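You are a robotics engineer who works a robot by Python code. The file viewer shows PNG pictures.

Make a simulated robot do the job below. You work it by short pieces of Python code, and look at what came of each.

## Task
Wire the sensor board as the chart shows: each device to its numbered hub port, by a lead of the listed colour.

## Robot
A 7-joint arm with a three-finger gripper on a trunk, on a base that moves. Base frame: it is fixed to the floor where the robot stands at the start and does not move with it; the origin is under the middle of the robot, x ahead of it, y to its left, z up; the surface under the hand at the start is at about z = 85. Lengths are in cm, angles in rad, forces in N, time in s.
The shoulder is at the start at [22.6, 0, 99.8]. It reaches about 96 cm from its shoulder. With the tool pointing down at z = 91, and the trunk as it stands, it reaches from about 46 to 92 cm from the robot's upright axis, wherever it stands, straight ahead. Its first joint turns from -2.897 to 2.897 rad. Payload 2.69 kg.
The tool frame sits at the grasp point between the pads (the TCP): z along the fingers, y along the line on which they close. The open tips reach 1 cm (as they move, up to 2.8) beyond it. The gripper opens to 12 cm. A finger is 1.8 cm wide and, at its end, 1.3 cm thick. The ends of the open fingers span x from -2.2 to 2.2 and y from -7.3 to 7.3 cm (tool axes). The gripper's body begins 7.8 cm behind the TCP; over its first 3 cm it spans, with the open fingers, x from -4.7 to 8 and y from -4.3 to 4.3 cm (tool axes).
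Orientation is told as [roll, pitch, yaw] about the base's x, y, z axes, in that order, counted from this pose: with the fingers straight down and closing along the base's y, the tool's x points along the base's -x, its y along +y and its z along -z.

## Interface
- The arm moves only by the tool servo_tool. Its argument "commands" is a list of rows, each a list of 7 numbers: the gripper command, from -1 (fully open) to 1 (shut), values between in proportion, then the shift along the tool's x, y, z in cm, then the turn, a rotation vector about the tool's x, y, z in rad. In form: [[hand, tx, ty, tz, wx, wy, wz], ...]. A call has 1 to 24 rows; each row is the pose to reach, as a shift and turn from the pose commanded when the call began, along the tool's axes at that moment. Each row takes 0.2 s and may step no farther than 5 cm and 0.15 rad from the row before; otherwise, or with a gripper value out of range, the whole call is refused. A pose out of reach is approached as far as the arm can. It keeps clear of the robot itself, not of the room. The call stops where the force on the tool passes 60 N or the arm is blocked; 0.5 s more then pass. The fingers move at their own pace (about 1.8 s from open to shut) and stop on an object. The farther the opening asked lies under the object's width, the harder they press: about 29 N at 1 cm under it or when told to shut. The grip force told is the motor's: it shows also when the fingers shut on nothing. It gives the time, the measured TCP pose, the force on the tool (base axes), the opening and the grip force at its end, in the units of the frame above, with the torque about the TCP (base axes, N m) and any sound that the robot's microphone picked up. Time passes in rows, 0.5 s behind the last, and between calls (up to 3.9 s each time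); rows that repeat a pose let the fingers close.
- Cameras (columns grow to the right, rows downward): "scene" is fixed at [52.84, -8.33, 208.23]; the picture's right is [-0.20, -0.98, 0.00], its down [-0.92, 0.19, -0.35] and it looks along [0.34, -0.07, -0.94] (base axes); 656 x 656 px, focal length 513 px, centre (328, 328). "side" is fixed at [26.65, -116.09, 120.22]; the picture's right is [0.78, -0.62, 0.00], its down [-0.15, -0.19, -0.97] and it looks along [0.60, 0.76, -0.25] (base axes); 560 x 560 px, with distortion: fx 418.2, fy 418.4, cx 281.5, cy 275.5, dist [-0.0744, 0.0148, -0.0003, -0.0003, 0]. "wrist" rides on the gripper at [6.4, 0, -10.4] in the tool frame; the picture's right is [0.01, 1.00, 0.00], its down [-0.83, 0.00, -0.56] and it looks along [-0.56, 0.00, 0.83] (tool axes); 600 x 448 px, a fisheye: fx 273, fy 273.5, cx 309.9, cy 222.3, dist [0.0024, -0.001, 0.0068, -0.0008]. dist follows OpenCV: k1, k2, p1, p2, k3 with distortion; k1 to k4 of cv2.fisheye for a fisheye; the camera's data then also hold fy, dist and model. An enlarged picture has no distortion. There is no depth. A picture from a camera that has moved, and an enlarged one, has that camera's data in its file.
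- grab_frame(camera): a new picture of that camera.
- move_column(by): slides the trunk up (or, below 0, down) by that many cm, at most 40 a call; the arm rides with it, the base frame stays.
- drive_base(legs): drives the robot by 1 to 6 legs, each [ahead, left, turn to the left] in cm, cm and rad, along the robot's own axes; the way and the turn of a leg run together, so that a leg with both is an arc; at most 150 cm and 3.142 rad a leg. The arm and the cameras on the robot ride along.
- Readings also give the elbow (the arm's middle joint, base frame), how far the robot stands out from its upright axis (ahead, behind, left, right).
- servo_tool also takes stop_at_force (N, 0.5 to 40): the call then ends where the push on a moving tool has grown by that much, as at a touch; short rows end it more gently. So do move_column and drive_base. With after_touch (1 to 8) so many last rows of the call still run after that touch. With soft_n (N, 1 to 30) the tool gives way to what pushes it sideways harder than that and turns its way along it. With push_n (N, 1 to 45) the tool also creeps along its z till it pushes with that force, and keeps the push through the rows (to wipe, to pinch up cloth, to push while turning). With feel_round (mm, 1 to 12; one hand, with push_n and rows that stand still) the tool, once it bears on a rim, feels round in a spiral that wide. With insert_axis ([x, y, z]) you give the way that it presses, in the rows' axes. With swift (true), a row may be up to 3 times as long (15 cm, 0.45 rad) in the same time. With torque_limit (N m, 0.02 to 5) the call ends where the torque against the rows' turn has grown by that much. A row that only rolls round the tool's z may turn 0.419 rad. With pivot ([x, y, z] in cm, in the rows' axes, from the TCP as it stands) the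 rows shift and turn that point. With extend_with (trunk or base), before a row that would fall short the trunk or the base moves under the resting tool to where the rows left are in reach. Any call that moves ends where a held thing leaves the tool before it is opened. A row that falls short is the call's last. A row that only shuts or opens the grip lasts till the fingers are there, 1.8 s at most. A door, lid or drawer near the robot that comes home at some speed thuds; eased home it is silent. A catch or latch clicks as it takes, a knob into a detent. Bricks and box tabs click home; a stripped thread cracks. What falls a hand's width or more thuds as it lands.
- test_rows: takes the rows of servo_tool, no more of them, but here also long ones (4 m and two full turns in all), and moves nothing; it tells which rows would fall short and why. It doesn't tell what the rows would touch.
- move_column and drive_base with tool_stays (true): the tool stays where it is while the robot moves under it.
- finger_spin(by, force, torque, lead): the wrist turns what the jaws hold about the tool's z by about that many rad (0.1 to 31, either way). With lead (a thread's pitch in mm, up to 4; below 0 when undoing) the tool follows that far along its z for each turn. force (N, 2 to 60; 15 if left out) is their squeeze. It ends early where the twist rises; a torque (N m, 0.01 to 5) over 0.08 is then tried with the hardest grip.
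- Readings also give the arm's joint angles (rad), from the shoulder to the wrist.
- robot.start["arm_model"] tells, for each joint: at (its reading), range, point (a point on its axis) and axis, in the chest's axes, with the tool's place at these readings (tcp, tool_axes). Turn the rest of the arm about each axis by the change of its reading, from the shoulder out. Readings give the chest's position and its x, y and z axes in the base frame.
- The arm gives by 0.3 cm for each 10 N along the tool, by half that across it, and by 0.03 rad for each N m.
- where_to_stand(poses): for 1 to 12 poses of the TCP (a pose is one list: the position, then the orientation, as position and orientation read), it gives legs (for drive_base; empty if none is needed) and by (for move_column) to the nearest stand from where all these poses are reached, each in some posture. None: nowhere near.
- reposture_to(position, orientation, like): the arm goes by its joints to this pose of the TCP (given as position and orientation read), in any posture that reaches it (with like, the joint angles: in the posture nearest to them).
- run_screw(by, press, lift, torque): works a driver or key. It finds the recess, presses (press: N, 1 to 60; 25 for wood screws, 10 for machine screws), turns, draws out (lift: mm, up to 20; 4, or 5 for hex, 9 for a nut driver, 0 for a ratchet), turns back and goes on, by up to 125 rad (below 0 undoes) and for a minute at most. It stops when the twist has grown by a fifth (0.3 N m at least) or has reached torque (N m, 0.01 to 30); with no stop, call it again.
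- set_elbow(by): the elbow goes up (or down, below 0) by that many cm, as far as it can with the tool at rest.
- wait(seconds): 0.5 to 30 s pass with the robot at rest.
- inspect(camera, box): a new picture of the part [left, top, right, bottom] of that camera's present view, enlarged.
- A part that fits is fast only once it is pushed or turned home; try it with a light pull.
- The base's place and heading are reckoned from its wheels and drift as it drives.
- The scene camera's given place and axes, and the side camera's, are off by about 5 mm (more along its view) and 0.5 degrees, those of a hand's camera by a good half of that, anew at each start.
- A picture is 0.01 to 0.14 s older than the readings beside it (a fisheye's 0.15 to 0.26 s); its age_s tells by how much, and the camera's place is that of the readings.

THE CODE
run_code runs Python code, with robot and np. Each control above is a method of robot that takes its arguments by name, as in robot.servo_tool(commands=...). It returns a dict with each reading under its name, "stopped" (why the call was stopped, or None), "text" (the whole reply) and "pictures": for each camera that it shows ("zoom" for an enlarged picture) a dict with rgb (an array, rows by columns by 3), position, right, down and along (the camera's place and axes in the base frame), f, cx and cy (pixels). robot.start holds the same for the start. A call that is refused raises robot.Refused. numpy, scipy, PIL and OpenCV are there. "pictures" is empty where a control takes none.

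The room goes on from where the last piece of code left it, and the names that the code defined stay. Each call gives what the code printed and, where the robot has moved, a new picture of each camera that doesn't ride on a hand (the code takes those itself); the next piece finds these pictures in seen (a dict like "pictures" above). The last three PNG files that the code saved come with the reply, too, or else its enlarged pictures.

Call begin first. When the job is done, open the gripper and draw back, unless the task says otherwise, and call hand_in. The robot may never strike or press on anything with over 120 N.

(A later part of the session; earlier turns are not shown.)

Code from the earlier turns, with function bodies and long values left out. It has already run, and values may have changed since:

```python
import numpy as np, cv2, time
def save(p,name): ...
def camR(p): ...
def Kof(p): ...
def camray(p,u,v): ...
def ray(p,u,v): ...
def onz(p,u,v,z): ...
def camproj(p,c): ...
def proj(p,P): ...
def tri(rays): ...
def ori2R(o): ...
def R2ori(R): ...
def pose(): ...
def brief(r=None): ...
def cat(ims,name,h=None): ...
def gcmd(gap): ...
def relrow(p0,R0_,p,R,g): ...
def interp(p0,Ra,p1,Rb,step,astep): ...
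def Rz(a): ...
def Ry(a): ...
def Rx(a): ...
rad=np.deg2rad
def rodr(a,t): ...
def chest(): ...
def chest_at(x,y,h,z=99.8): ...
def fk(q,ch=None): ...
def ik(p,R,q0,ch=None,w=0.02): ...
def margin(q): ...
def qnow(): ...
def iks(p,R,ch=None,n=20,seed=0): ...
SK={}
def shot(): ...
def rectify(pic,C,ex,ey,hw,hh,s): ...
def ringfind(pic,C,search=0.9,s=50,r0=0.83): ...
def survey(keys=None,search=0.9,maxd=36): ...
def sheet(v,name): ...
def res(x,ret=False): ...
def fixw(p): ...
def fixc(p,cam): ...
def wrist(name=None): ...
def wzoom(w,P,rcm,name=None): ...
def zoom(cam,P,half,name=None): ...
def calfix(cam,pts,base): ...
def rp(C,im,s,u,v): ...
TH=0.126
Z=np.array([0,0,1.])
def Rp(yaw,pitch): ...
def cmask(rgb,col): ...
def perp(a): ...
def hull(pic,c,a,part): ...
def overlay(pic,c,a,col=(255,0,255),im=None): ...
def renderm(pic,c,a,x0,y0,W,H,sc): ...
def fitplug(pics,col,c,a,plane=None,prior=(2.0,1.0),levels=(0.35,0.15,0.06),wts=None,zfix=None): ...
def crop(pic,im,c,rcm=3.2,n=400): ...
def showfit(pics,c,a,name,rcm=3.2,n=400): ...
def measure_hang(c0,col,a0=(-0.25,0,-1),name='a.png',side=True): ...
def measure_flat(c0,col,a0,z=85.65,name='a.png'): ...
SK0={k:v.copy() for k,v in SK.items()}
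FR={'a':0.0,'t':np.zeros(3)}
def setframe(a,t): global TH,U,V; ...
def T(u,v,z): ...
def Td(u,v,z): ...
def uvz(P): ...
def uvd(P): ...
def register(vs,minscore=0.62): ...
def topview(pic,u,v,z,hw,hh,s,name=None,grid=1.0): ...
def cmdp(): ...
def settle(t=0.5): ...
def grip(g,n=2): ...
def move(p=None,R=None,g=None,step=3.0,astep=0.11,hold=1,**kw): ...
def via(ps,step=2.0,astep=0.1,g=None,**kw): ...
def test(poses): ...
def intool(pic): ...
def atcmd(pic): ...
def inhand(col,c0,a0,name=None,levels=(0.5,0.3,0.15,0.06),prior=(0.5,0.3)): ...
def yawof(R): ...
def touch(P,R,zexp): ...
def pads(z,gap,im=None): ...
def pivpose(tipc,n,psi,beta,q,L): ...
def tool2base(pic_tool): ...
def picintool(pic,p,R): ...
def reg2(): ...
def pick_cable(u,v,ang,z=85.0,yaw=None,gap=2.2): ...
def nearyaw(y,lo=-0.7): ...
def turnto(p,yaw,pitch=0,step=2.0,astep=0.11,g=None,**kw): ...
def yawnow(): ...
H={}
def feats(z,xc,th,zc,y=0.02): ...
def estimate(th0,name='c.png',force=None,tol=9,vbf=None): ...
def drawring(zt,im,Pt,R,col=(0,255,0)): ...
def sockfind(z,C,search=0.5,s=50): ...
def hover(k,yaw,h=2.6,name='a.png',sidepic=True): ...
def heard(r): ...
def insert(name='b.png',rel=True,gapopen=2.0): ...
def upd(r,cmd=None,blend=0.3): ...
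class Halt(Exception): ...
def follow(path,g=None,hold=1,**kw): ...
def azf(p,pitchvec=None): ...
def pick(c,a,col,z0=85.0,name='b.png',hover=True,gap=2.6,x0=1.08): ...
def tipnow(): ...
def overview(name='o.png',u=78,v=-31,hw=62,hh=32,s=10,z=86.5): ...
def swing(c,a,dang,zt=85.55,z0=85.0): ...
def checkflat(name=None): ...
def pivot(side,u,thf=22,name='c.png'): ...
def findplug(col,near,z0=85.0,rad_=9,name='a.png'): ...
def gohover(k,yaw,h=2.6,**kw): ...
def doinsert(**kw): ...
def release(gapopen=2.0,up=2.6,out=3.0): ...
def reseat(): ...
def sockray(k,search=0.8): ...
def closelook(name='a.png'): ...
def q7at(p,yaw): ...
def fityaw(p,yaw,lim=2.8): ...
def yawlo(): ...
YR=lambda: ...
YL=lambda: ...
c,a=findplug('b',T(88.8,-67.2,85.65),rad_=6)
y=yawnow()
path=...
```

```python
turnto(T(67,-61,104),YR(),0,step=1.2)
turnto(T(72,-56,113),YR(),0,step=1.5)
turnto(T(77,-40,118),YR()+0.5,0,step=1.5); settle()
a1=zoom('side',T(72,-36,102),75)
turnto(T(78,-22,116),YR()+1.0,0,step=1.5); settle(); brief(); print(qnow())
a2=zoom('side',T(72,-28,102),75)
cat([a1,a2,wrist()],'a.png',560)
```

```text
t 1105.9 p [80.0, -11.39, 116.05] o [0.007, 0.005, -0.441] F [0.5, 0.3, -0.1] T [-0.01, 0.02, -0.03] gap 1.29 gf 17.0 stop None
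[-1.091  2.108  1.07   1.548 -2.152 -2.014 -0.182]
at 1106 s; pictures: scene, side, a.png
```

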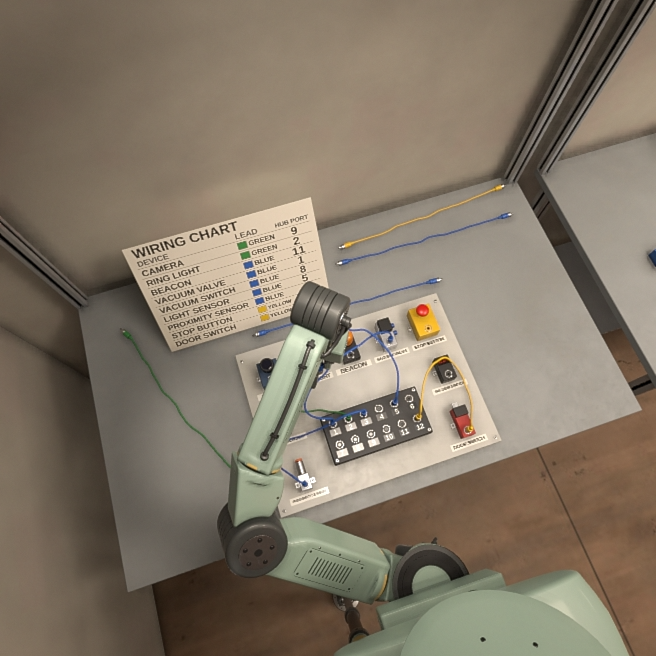

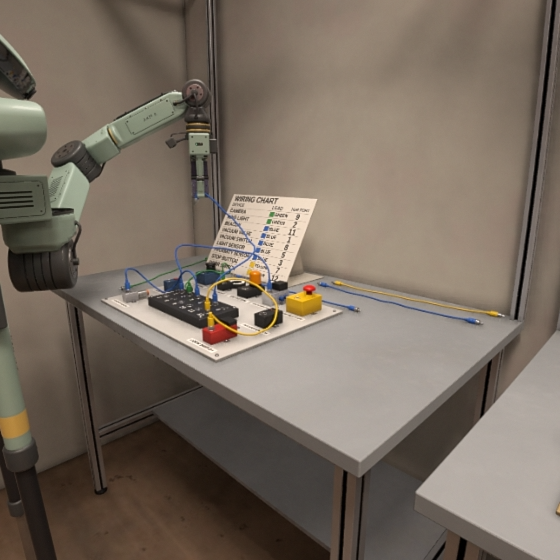

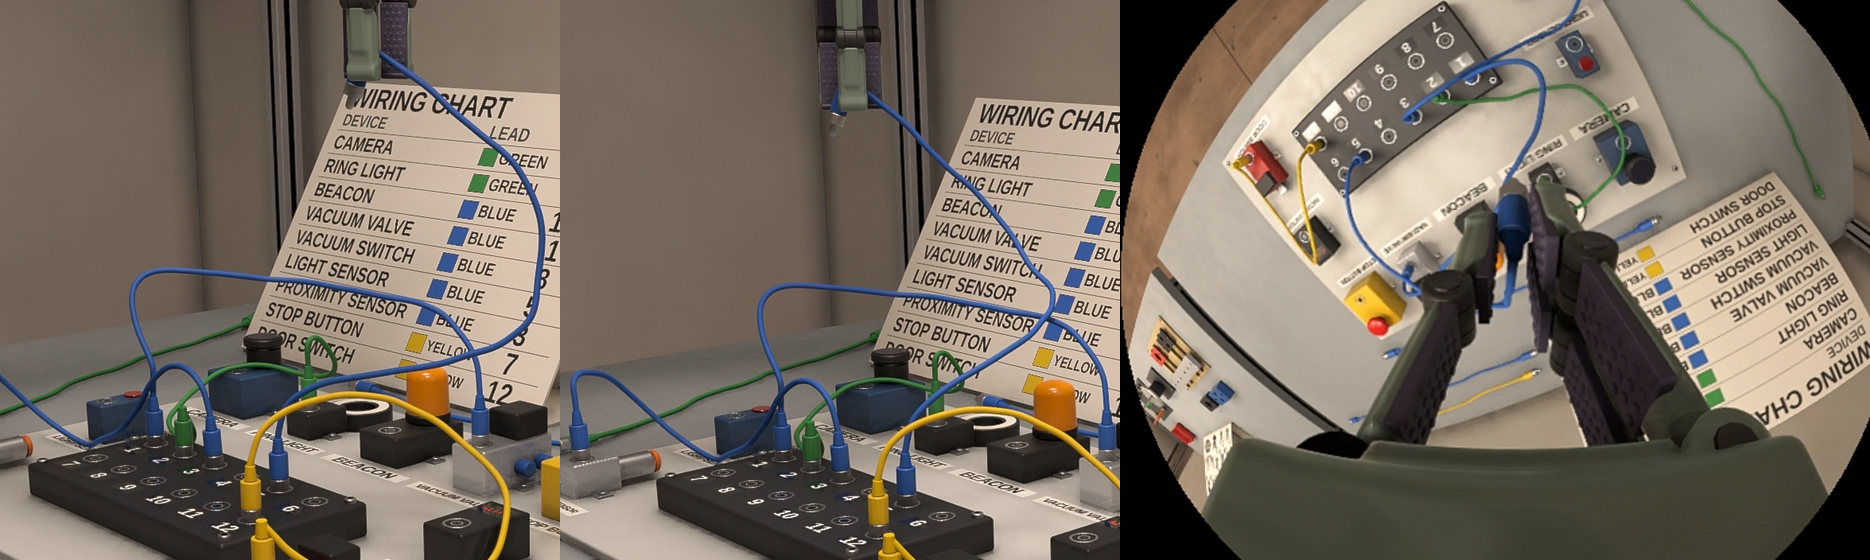

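```python
turnto(T(73.5,-11,107),YR()+0.2,0,step=1.2); settle(); brief()
a1=zoom('side',T(72,-22,98),65)
gohover('light',YR()+0.2)
cat([a1,zoom('side',T(72,-22,98),65)],'z.png',560)
```

```text
t 1109.6 p [74.19, -1.0, 107.03] o [-0.001, -0.002, -1.241] F [-0.9, 0.7, -0.1] T [0.02, 0.0, 0.03] gap 1.29 gf 16.2 stop None
boundary 247.5 cone base 382.5 theta meas 16.8 used 16.8 c [0.838 0.02  2.624] tip [1.504 0.02  4.826]
socket light offset [0.045 0.034] score 0.89
t 1115.1 p [73.55, -1.08, 96.83] o [-0.002, -0.298, -1.24] F [0.1, -0.2, -0.1] T [-0.02, 0.02, 0.02] gap 1.29 gf 16.1 stop None
[-1.58   1.681  1.204  1.967 -2.056 -1.67   0.855]
at 1115 s; pictures: scene, side, c.png, a.png, z.png
```

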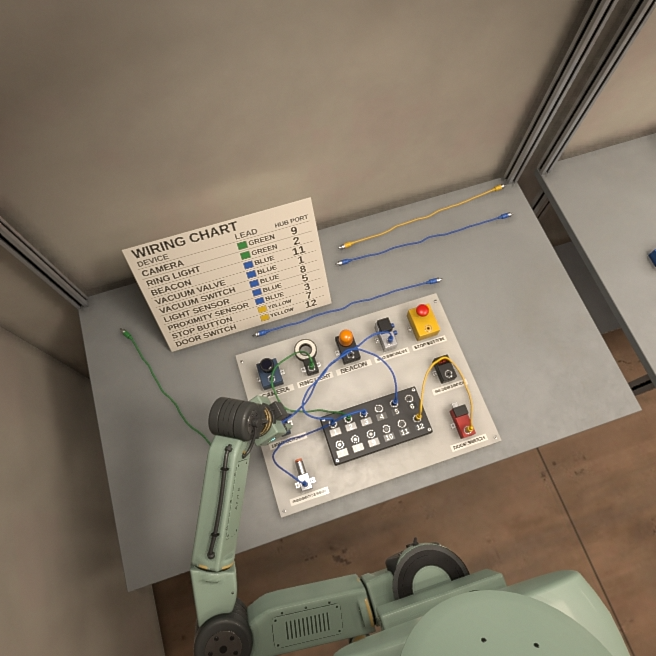

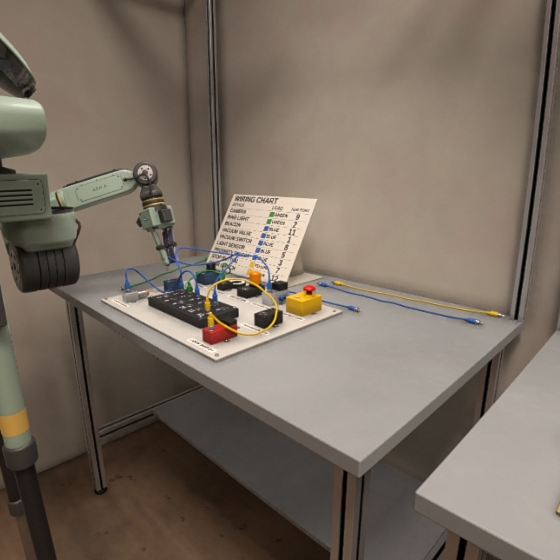

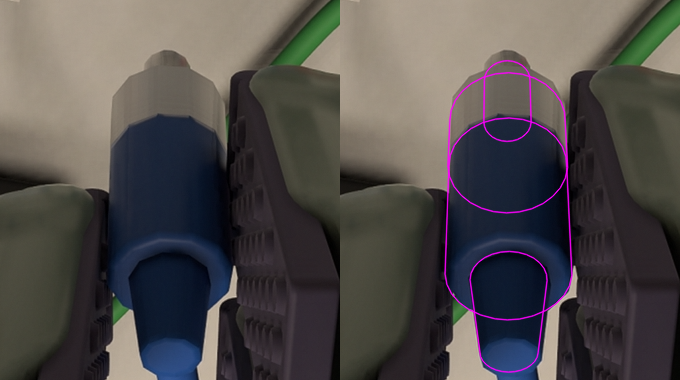

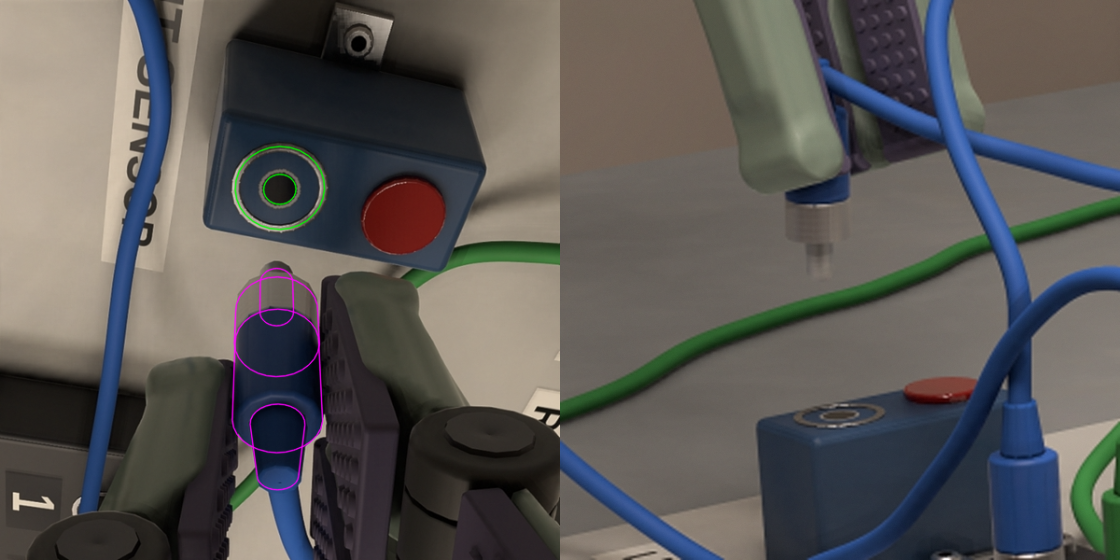

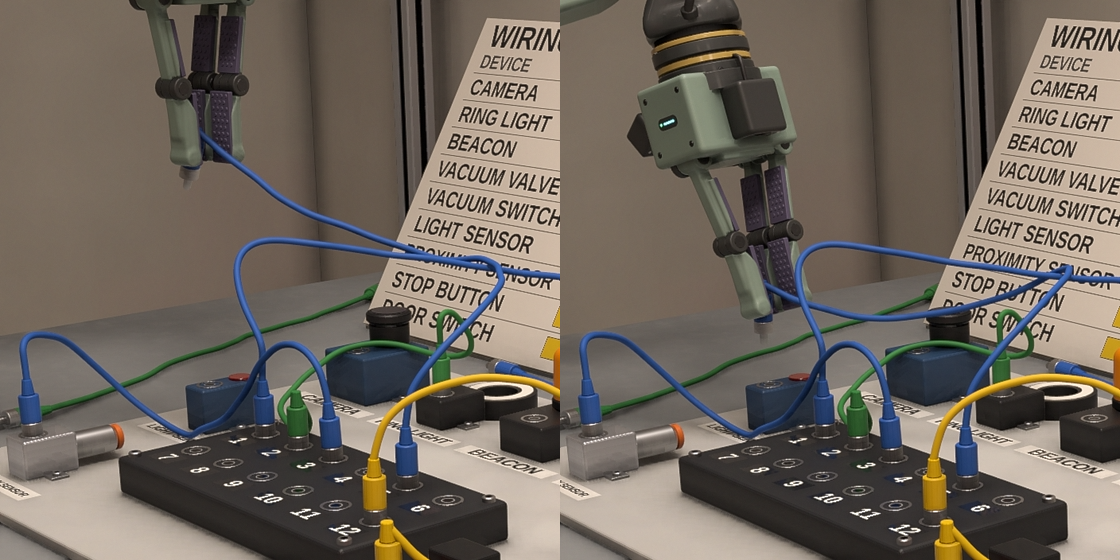

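```python
H['out']=3.0
doinsert()
```

```text
boundary 247.5 cone base 382.5 theta meas 16.8 used 16.8 c [0.838 0.02  2.624] tip [1.504 0.02  4.826]
  d 0.35 tip 0.32 F [-0.3 -0.1 -0. ] []
  d -0.45 tip -0.36 F [ 1.4 -1.1  2.6] []
  d -0.45 tip -0.36 F [ 0.4 -0.7  2.2] []
  d -1.0 tip -0.74 F [ 0.8 -0.7  7.8] []
  d -1.55 tip -1.13 F [ 0.1 -0.2  8.4] ['heard: snap']
  d -1.9 tip -1.14 F [-0.1 -0.5 18.3] []
  d -1.09 tip -1.14 F [ 0.3 -0.3 -0.7] []
  d -0.99 tip -1.14 F [ 0.1 -0.5 -3. ] []
snap pull -3.0 depth -1.14 lateral fix [ 0.035 -0.026]
  d -1.22 tip -1.14 F [-0.9 -1.5  2.1] []
OK {'2': 'g', 'ring': 'g', '1': 'b', 'valve': 'b', '3': 'b', 'prox': 'b', '12': 'y', 'door': 'y', '5': 'b', 'light': 'b'}
at 1136 s; pictures: scene, side, b.png
```

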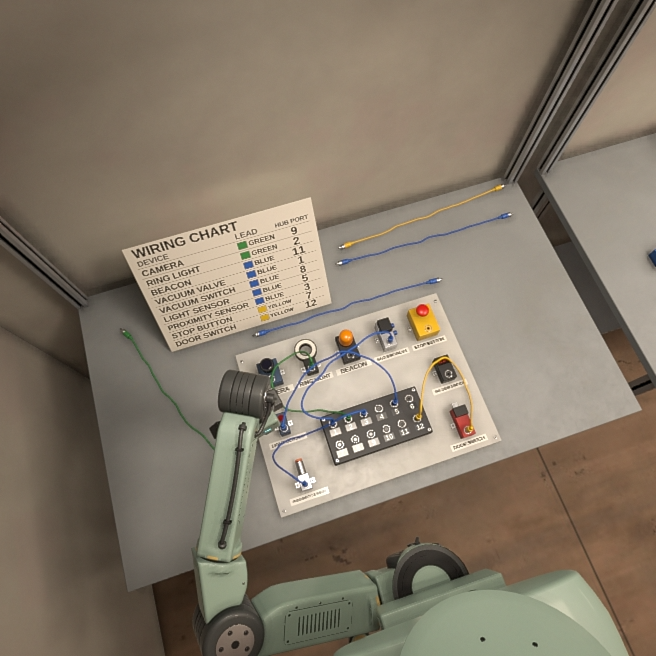

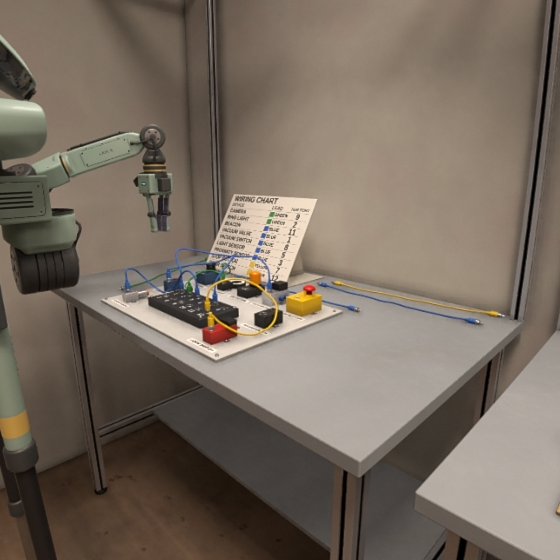

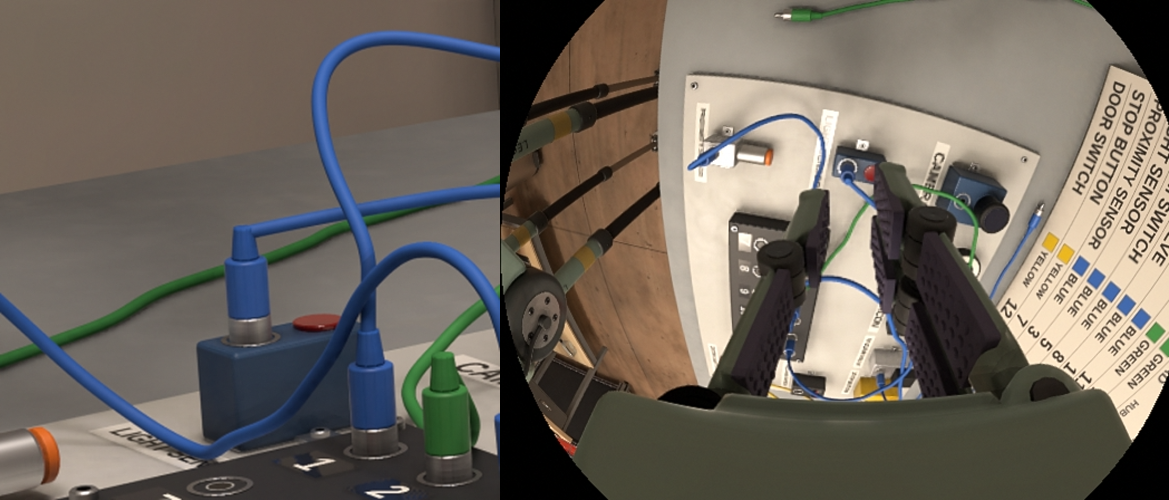

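```python
turnto(T(68,4,104),TH,0,g=gcmd(5.5)); settle(); print(qnow())
z=zoom('scene',T(78,-27,88),90)
a1=topview(z,77,-28,88.5,28,18,20)
a2=zoom('side',T(78,-24,93),55)
cat([a1,a2],'a.png',720); save(wrist(),'w.png')
```

```text
[-1.759  1.944  1.213  1.751 -2.019 -1.831 -0.143]
at 1140 s; pictures: scene, side, a.png, w.png
```

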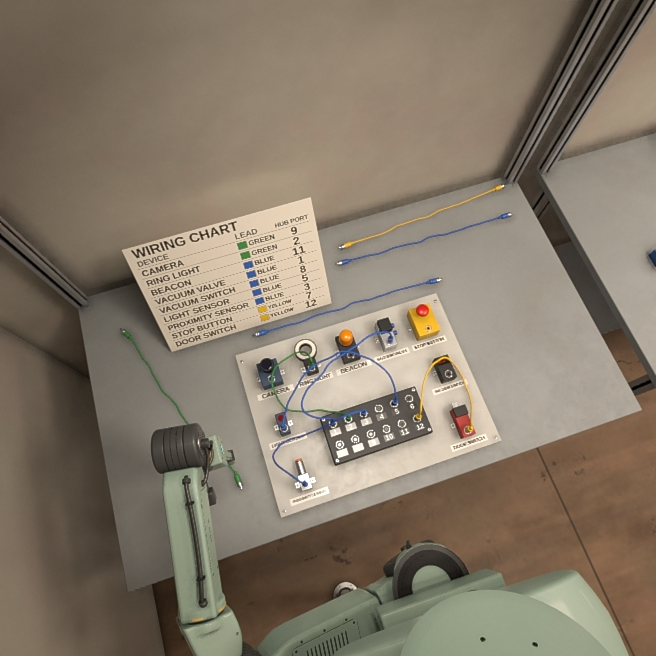

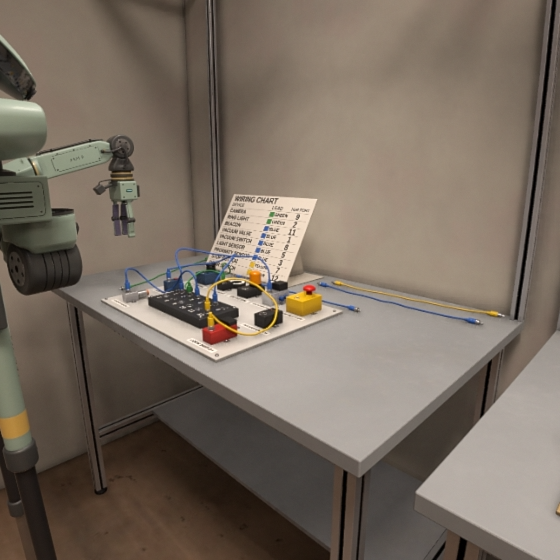

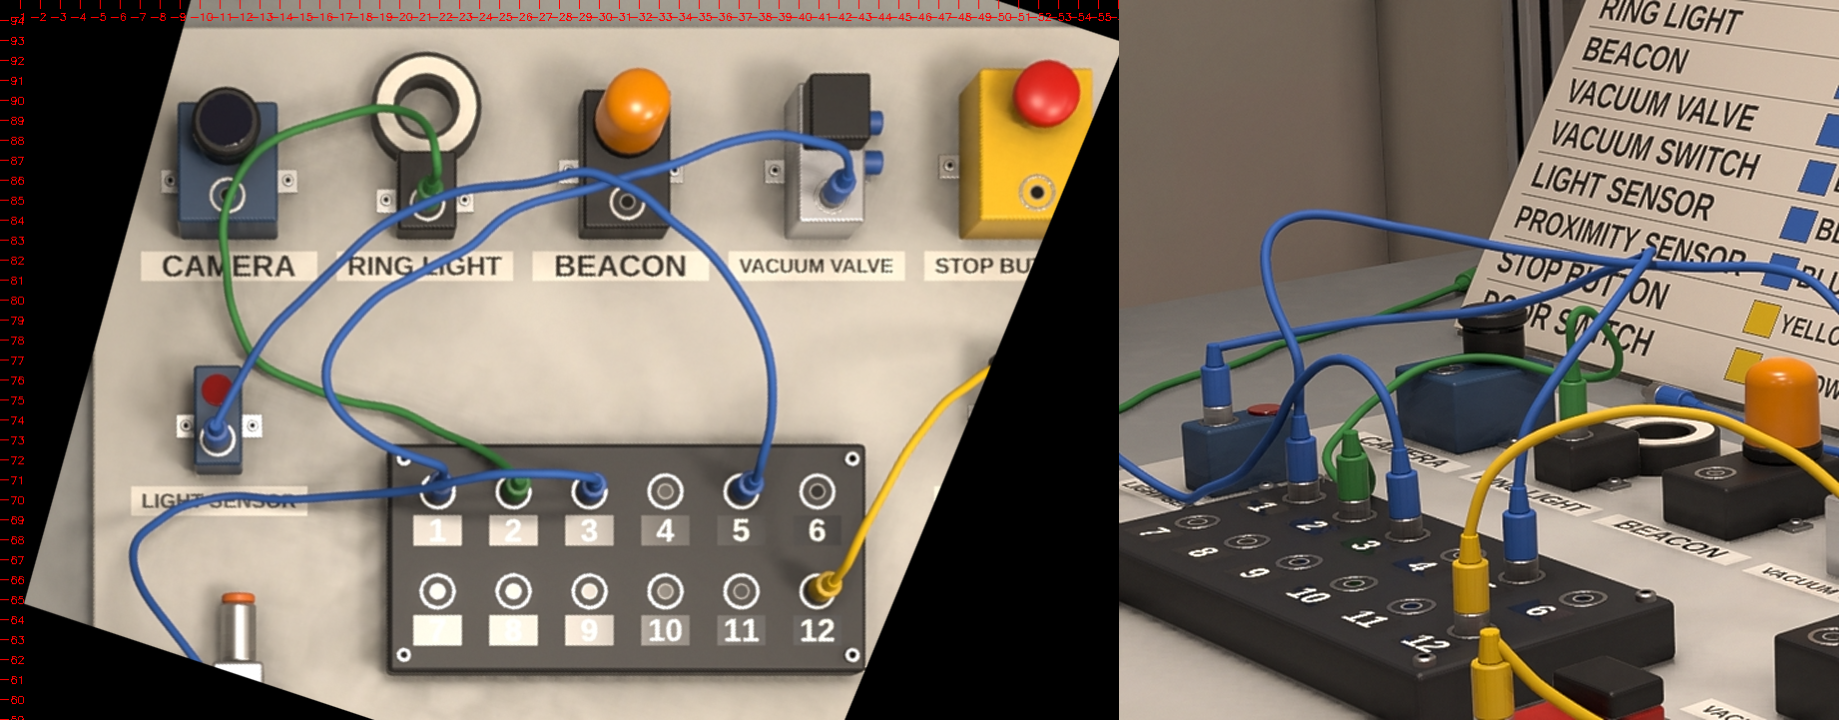

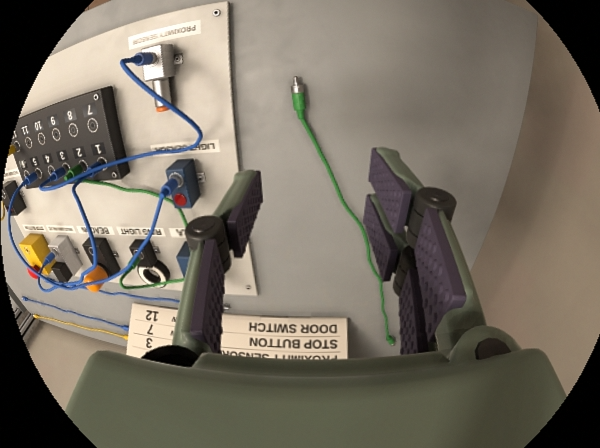

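```python
turnto(T(78,0,102),YR(),0,g=gcmd(3.0))
turnto(T(81,-6.5,98),YR(),0,step=1.2); settle(); print(qnow())
w=wrist(); z1=wzoom(w,T(83,-10,89),7)
z2=zoom('side',T(83,-14,90),28)
cat([w,z1,z2],'a.png',560)
```

```text
[-1.339  1.85   1.328  1.672 -1.885 -1.773  1.147]
at 1146 s; pictures: scene, side, a.png
```

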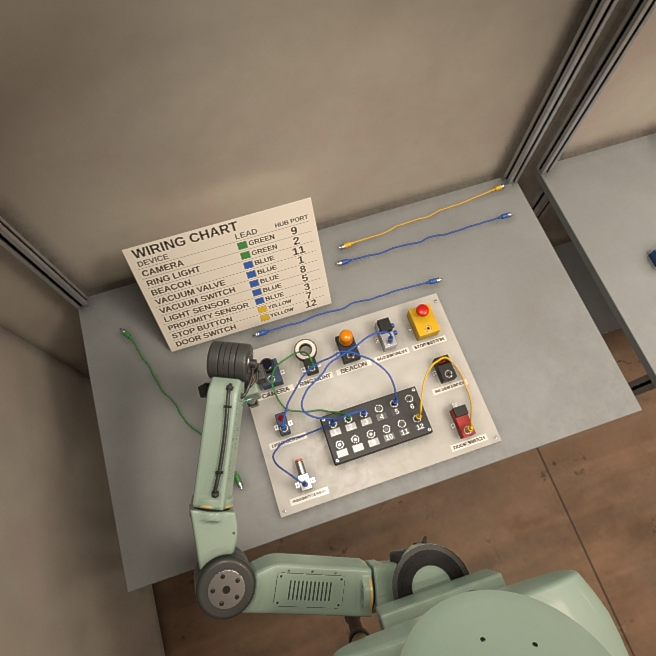

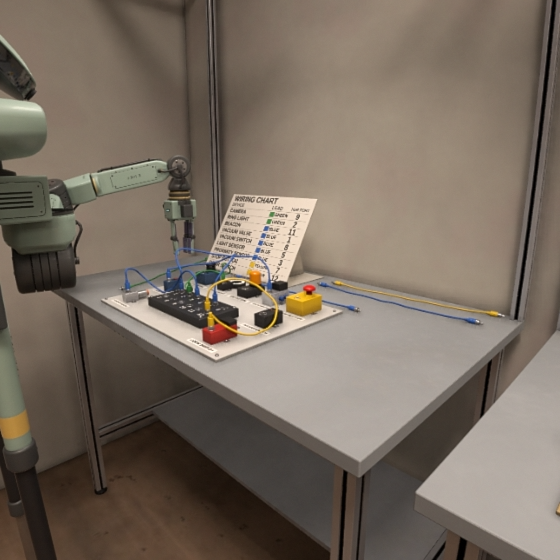

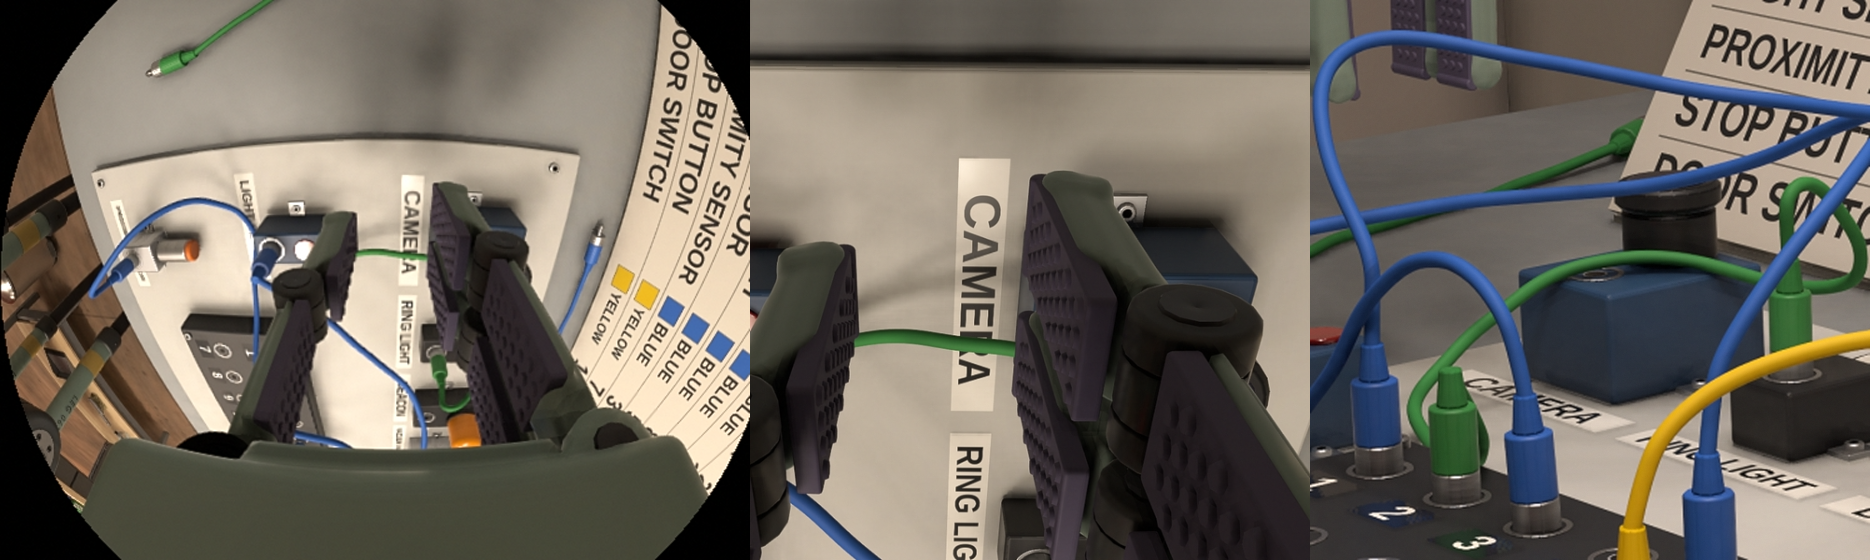

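```python
grip(gcmd(0.15),3)
move(T(80.6,-6.8,94),step=1.0)
r=move(T(80.6,-6.8,89.6),step=0.6,stop_at_force=6); brief()
r=move(T(80.6,-11.5,89.6),step=0.5,stop_at_force=6); brief(); settle()
a1=zoom('side',T(83,-14,90),32)
r=move(T(80.6,-15.5,89.6),step=0.5,stop_at_force=6); brief(); settle()
a2=zoom('side',T(83,-14,90),32)
cat([a1,a2,wrist()],'a.png',560)
```

```text
t 1150.8 p [80.75, 3.85, 89.45] o [-0.001, -0.001, -1.443] F [0.1, 0.0, 0.5] T [0.0, 0.0, -0.01] gap 0.0 gf 23.9 stop None
t 1153.4 p [81.27, -0.49, 89.57] o [-0.002, 0.0, -1.443] F [-0.1, 0.5, 0.0] T [-0.03, -0.02, -0.02] gap 0.0 gf 23.9 stop None
t 1156.1 p [81.77, -4.68, 89.48] o [-0.001, 0.0, -1.443] F [1.2, 0.9, -0.6] T [0.02, -0.01, 0.01] gap 0.0 gf 23.1 stop None
at 1157 s; pictures: scene, side, a.png
```

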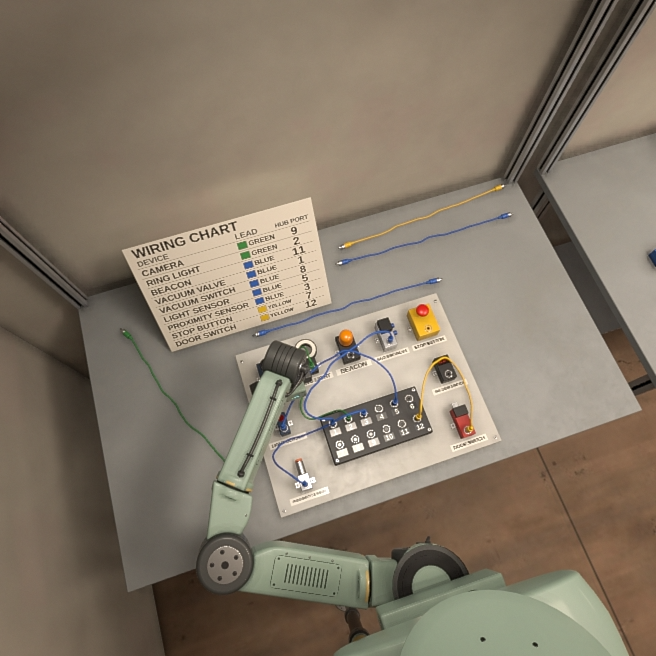

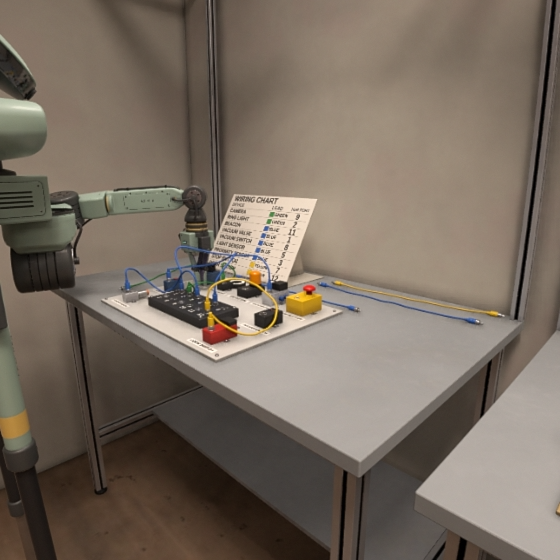

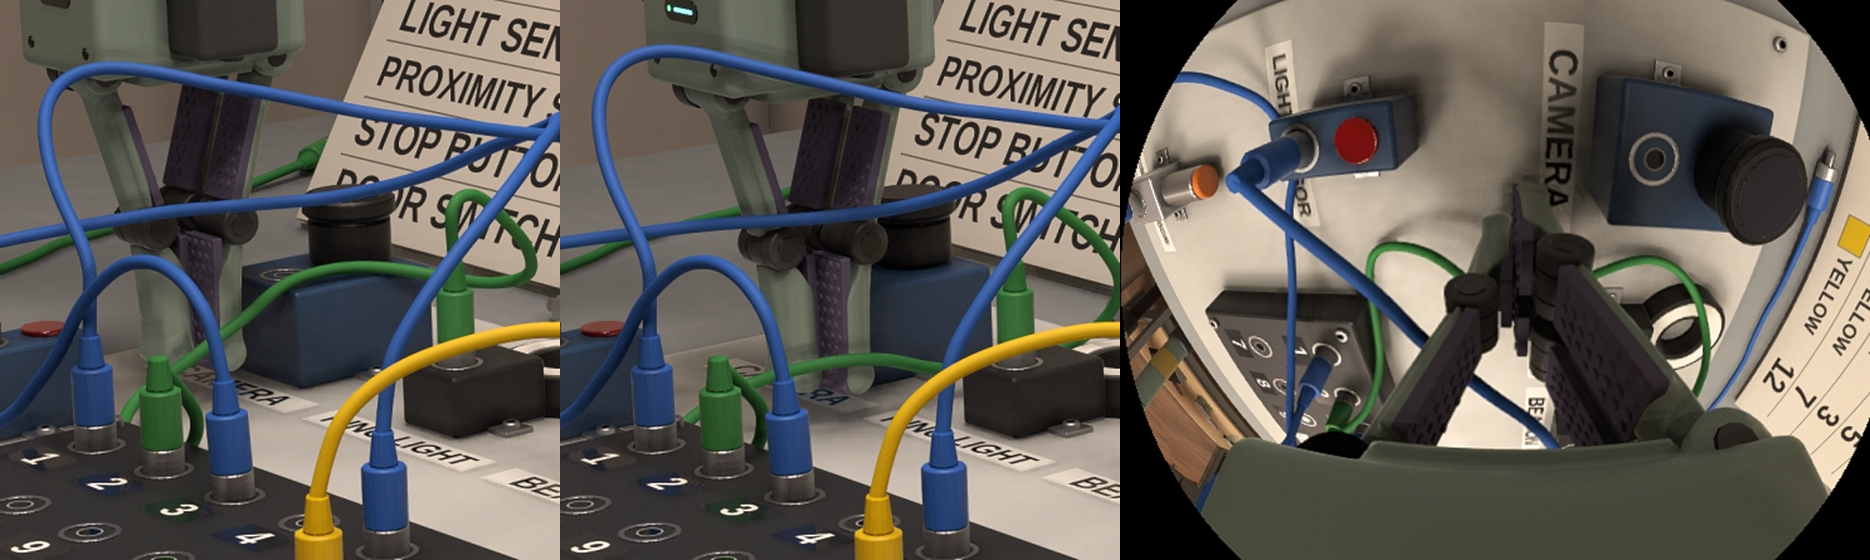

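```python
def sockobs(k,rcm=2.4,search=0.6):
    w=wrist(); z=atcmd(wzoom(w,SK[k],rcm)); P,s=sockfind(z,SK[k],search=search); print(k,'off',uvd(P-SK[k]),'score',round(s,2)); return z,P
def tri2(obs):
    A=np.zeros((3,3)); b=np.zeros(3)
    for z,P in obs:
        o=np.array(z['position']); d=P-o; d/=np.linalg.norm(d); M=np.eye(3)-np.outer(d,d); A+=M; b+=M@o
    return np.linalg.solve(A,b)
o1=sockobs('cam')
r=move(T(80.6,-8,89.6),step=0.6,stop_at_force=6); r=move(T(80.6,-7,97),step=1.0,stop_at_force=6)
move(T(81,-11,99),step=1.0); settle()
o2=sockobs('cam')
print(uvz(tri2([o1,o2])),uvz(SK['cam']))
cat([o1[0],o2[0],wrist(),zoom('side',T(83,-14,90),32)],'a.png',448)
```

```text
cam off [ 0.16  -0.162  0.   ] score 0.87
cam off [-0.009 -0.221  0.   ] score 0.92
[ 84.921 -11.384  89.77 ] [ 85.065 -11.375  89.12 ]
at 1166 s; pictures: scene, side, a.png
```

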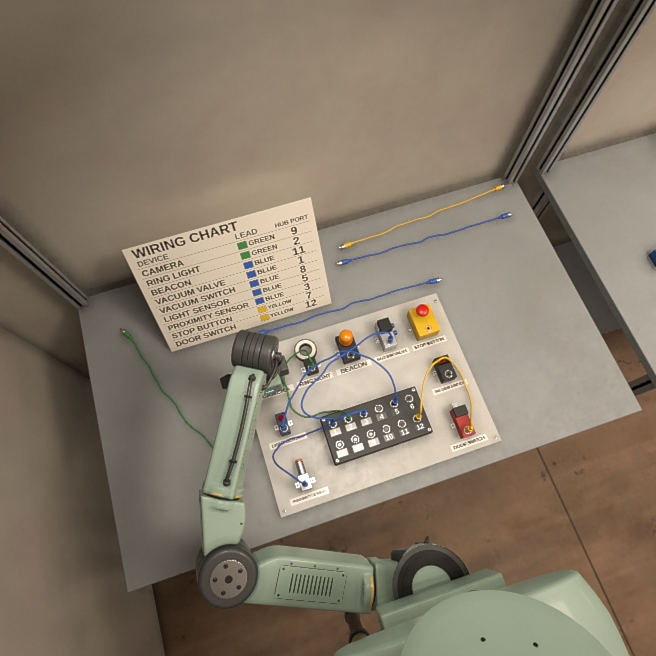

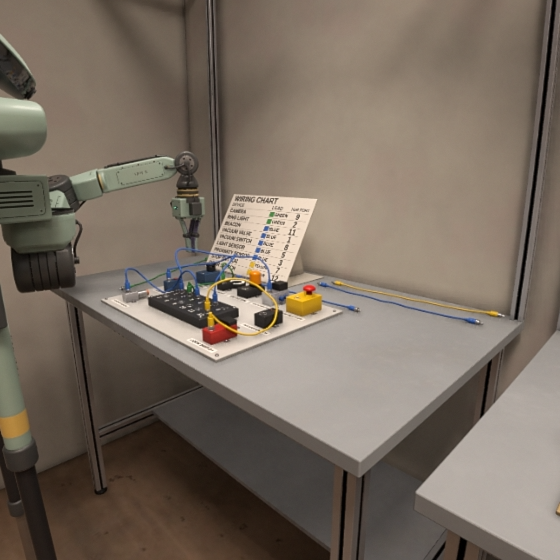

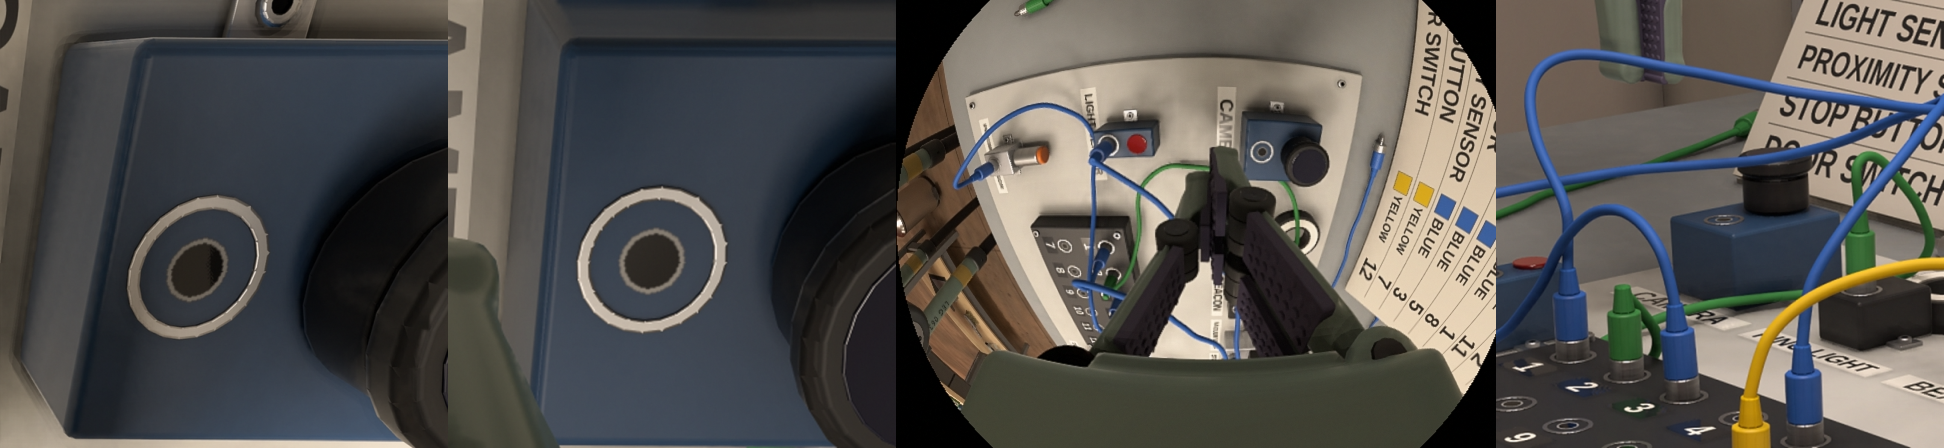

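```python
grip(gcmd(5),3)
turnto(T(84,-9,105),TH-0.3,0); settle(0.6); o3=sockobs('cam',search=0.9)
turnto(T(85,-9,106),TH+1.5,0); settle(0.6); o4=sockobs('cam',search=0.9); print(qnow())
turnto(T(90,-6,104),TH-0.6,0); settle(0.6); o5=sockobs('cam',search=0.9)
obs=[o1,o2,o3,o4,o5]; P=tri2(obs); print(uvz(P))
for i in range(5): print(uvz(tri2(obs[:i]+obs[i+1:])), uvz(obs[i][0]['position']))
cat([o[0] for o in obs[2:]],'a.png',400)
```

```text
cam off [ 0.002 -0.141  0.   ] score 0.92
cam off [-0.092 -0.089  0.   ] score 0.92
[-1.185  2.047  1.384  1.419 -2.03  -1.806 -1.859]
cam off [-0.029 -0.218  0.   ] score 0.93
[ 85.003 -11.476  89.467]
[ 84.999 -11.495  89.383] [80.389 -9.201 99.679]
[ 85.008 -11.475  89.468] [ 80.755  -4.775 109.12 ]
[ 85.009 -11.477  89.479] [ 77.867  -7.411 115.112]
[ 84.998 -11.452  89.525] [ 84.753 -15.238 116.198]
[ 84.988 -11.472  89.501] [ 84.649  -2.652 114.146]
at 1181 s; pictures: scene, side, a.png
```

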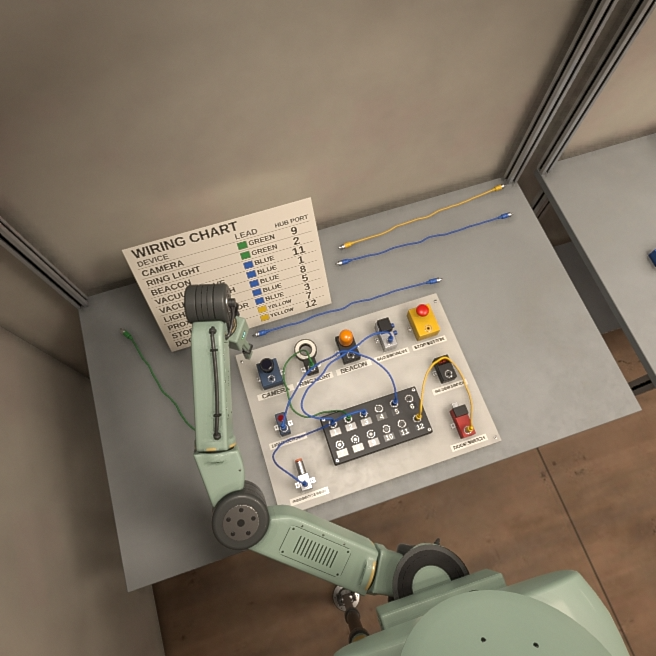

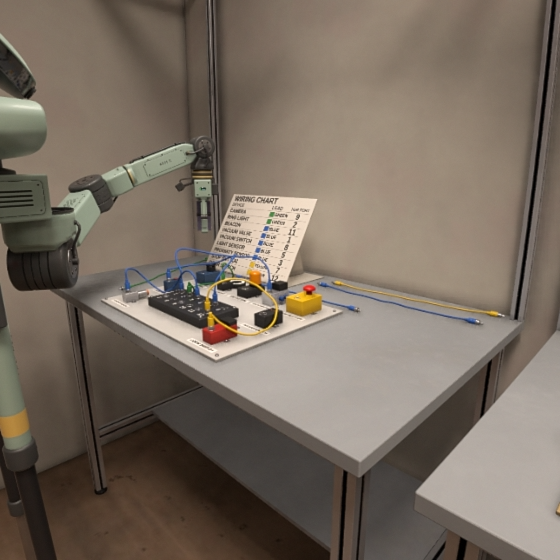

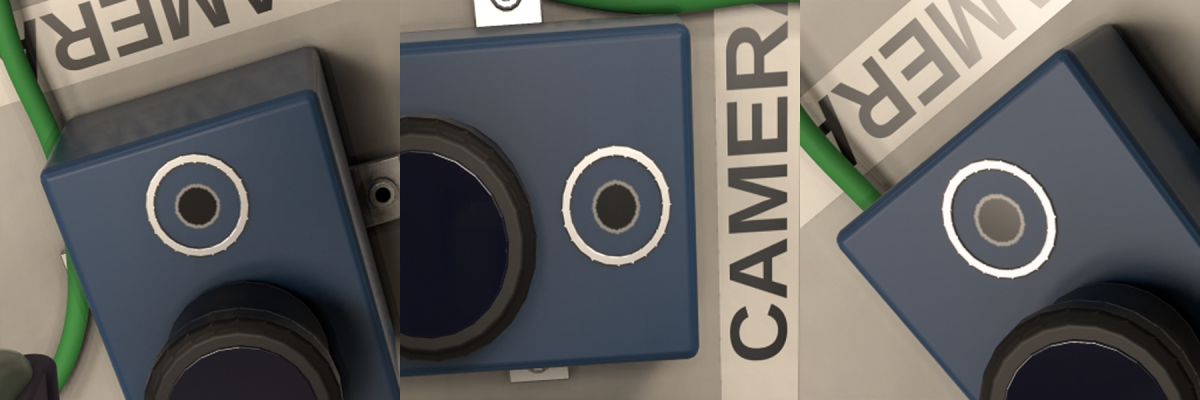

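```python
def setsock(k,P):
    SK[k]=np.array(P,float); SK0[k]=Rz(-FR['a'])@(SK[k]-FR['t'])
setsock('cam',T(85.0,-11.47,89.42))
turnto(T(67,3,104),TH+0.3,0,g=gcmd(5.5)); move(T(67,3,96.5)); settle()
c,a=findplug('g',T(65,2,85.65),rad_=6)
pick(c,a,'g'); grip(1,2)
for yaw in (TH+2.55,TH+2.7):
    Ri=Rp(yaw,-rad(16)); tip=np.array([1.5,0,4.6])
    print(test([(T(80,0,100),Rp(YL(),0)),(SK['cam']+Z*5-Ri@tip,Ri),(SK['cam']-Z*2-Ri@tip,Ri)])['text'])
```

```text
found [65.307  2.311 85.649] [-0.987 -0.158 -0.003] [0.91]
flat [65.341  2.388 85.649] [-0.986 -0.166 -0.003] [0.89]
zq 2.26 gap 1.29 gf 5.8 [0.02, -0.02, -0.1] yaw off 0.0
in hand [ 1.047 -0.016  2.26 ] [ 0.997 -0.075  0.   ] [0.9] gap 1.29
every row is in reach
would fall short: row 2, 3 (row 2: joint 2, 7 at its end (1 is at the shoulder); short by 0.4 cm and 0.035 rad; another posture of the arm reaches the last pose; with extend_with the robot looks for a place from which the rows are in reach)
at 1194 s; pictures: scene, side, a.png, b.png
```

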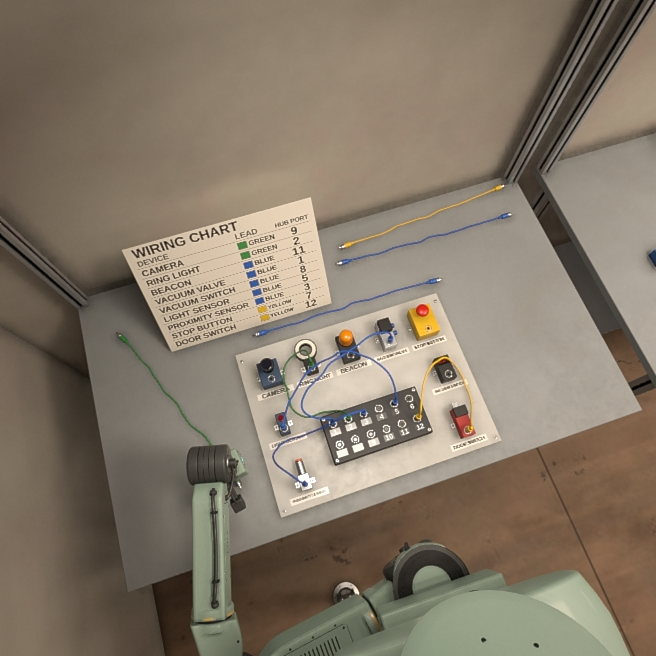

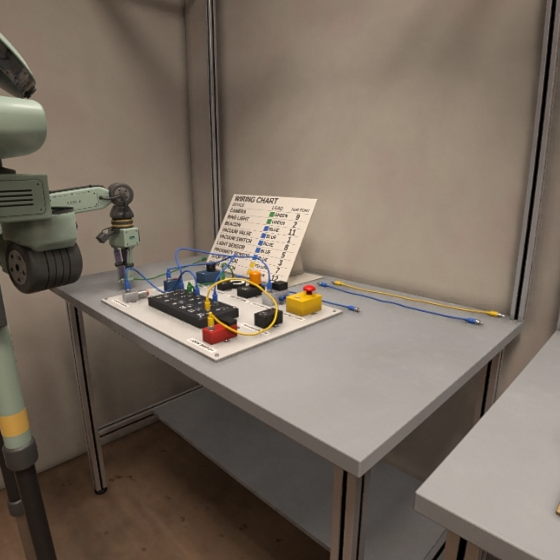

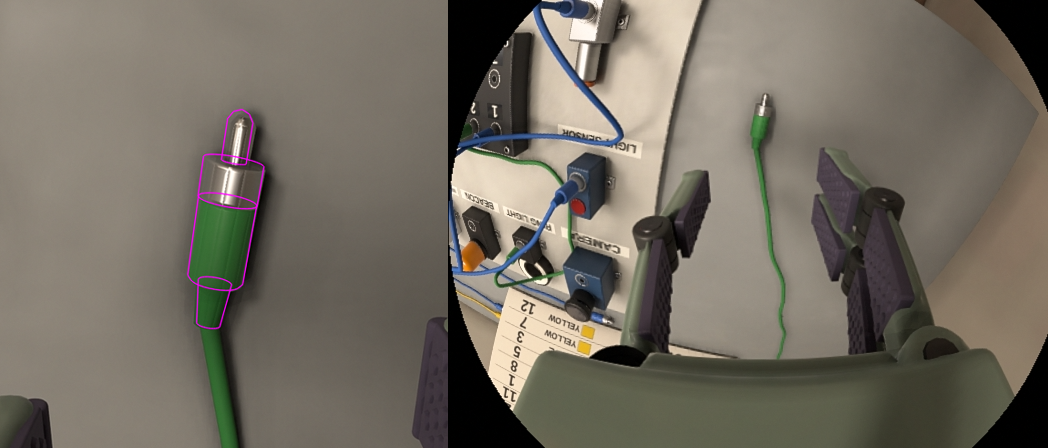

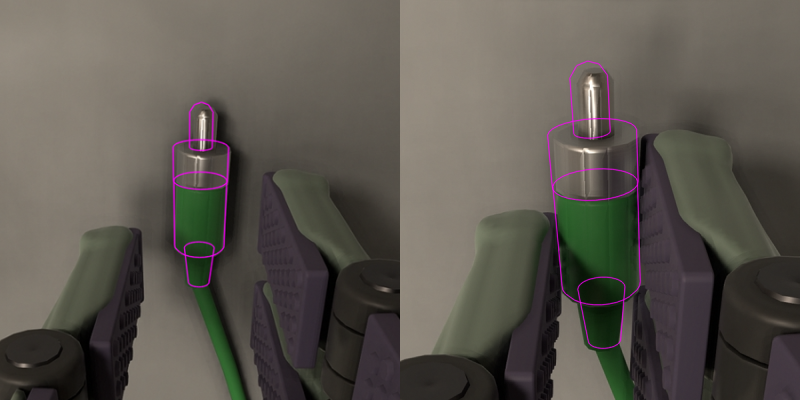

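```python
y=yawnow()
turnto(T(58,9,98),y,0,step=1.2)
turnto(T(60,12,112),y+0.3,0,step=1.2); settle(); print(qnow()); checkflat()
overview('o.png',u=82,v=-5,hw=40,hh=34,s=10)
```

```text
SHORT t: 1199.9
position: [57.52, 19.45, 110.3]
orientation: [-0.001, -0.002, 0.556]
force: [0.3, -0.1, 0.3]
torque: [-0.05, 0.01, -0.01]
finger_gap: 1.29
gripper_force: 26.1
joint angles: [-1.913, 1.941, 1.082, 1.592, -1.993, -2.012, -0.319]
elbow: [27.29, 8.77, 117.06]
out of reach, approached as far as the arm can: row 12 (row 12: the arm would meet the robot's body; short by 0.7 cm and 0.017 rad)
joints allow a turn about the tool's z of: [3.316, 0.0]
trunk travel left (down, up): [-60.3, 1.0]
robot x, y, heading: [16.32, -24.72, 0.101]
stands out: [50.6, 30.6, 44.4, 30.6]
chest position: [28.88, -23.36, 102.58]
chest axes: [[0.9944, 0.1058, 0.0], [-0.1058, 0.9944, 0.0], [0.0, 0.0, 1.0]]
Traceback (most recent call last):
  File "code117", line 3, in <module>
    turnto(T(60,12,112),y+0.3,0,step=1.2); settle(); print(qnow()); checkflat()
    ~~~~~~^^^^^^^^^^^^^^^^^^^^^^^^^^^^^^^
Halt: short
at 1200 s; pictures: scene, side
```

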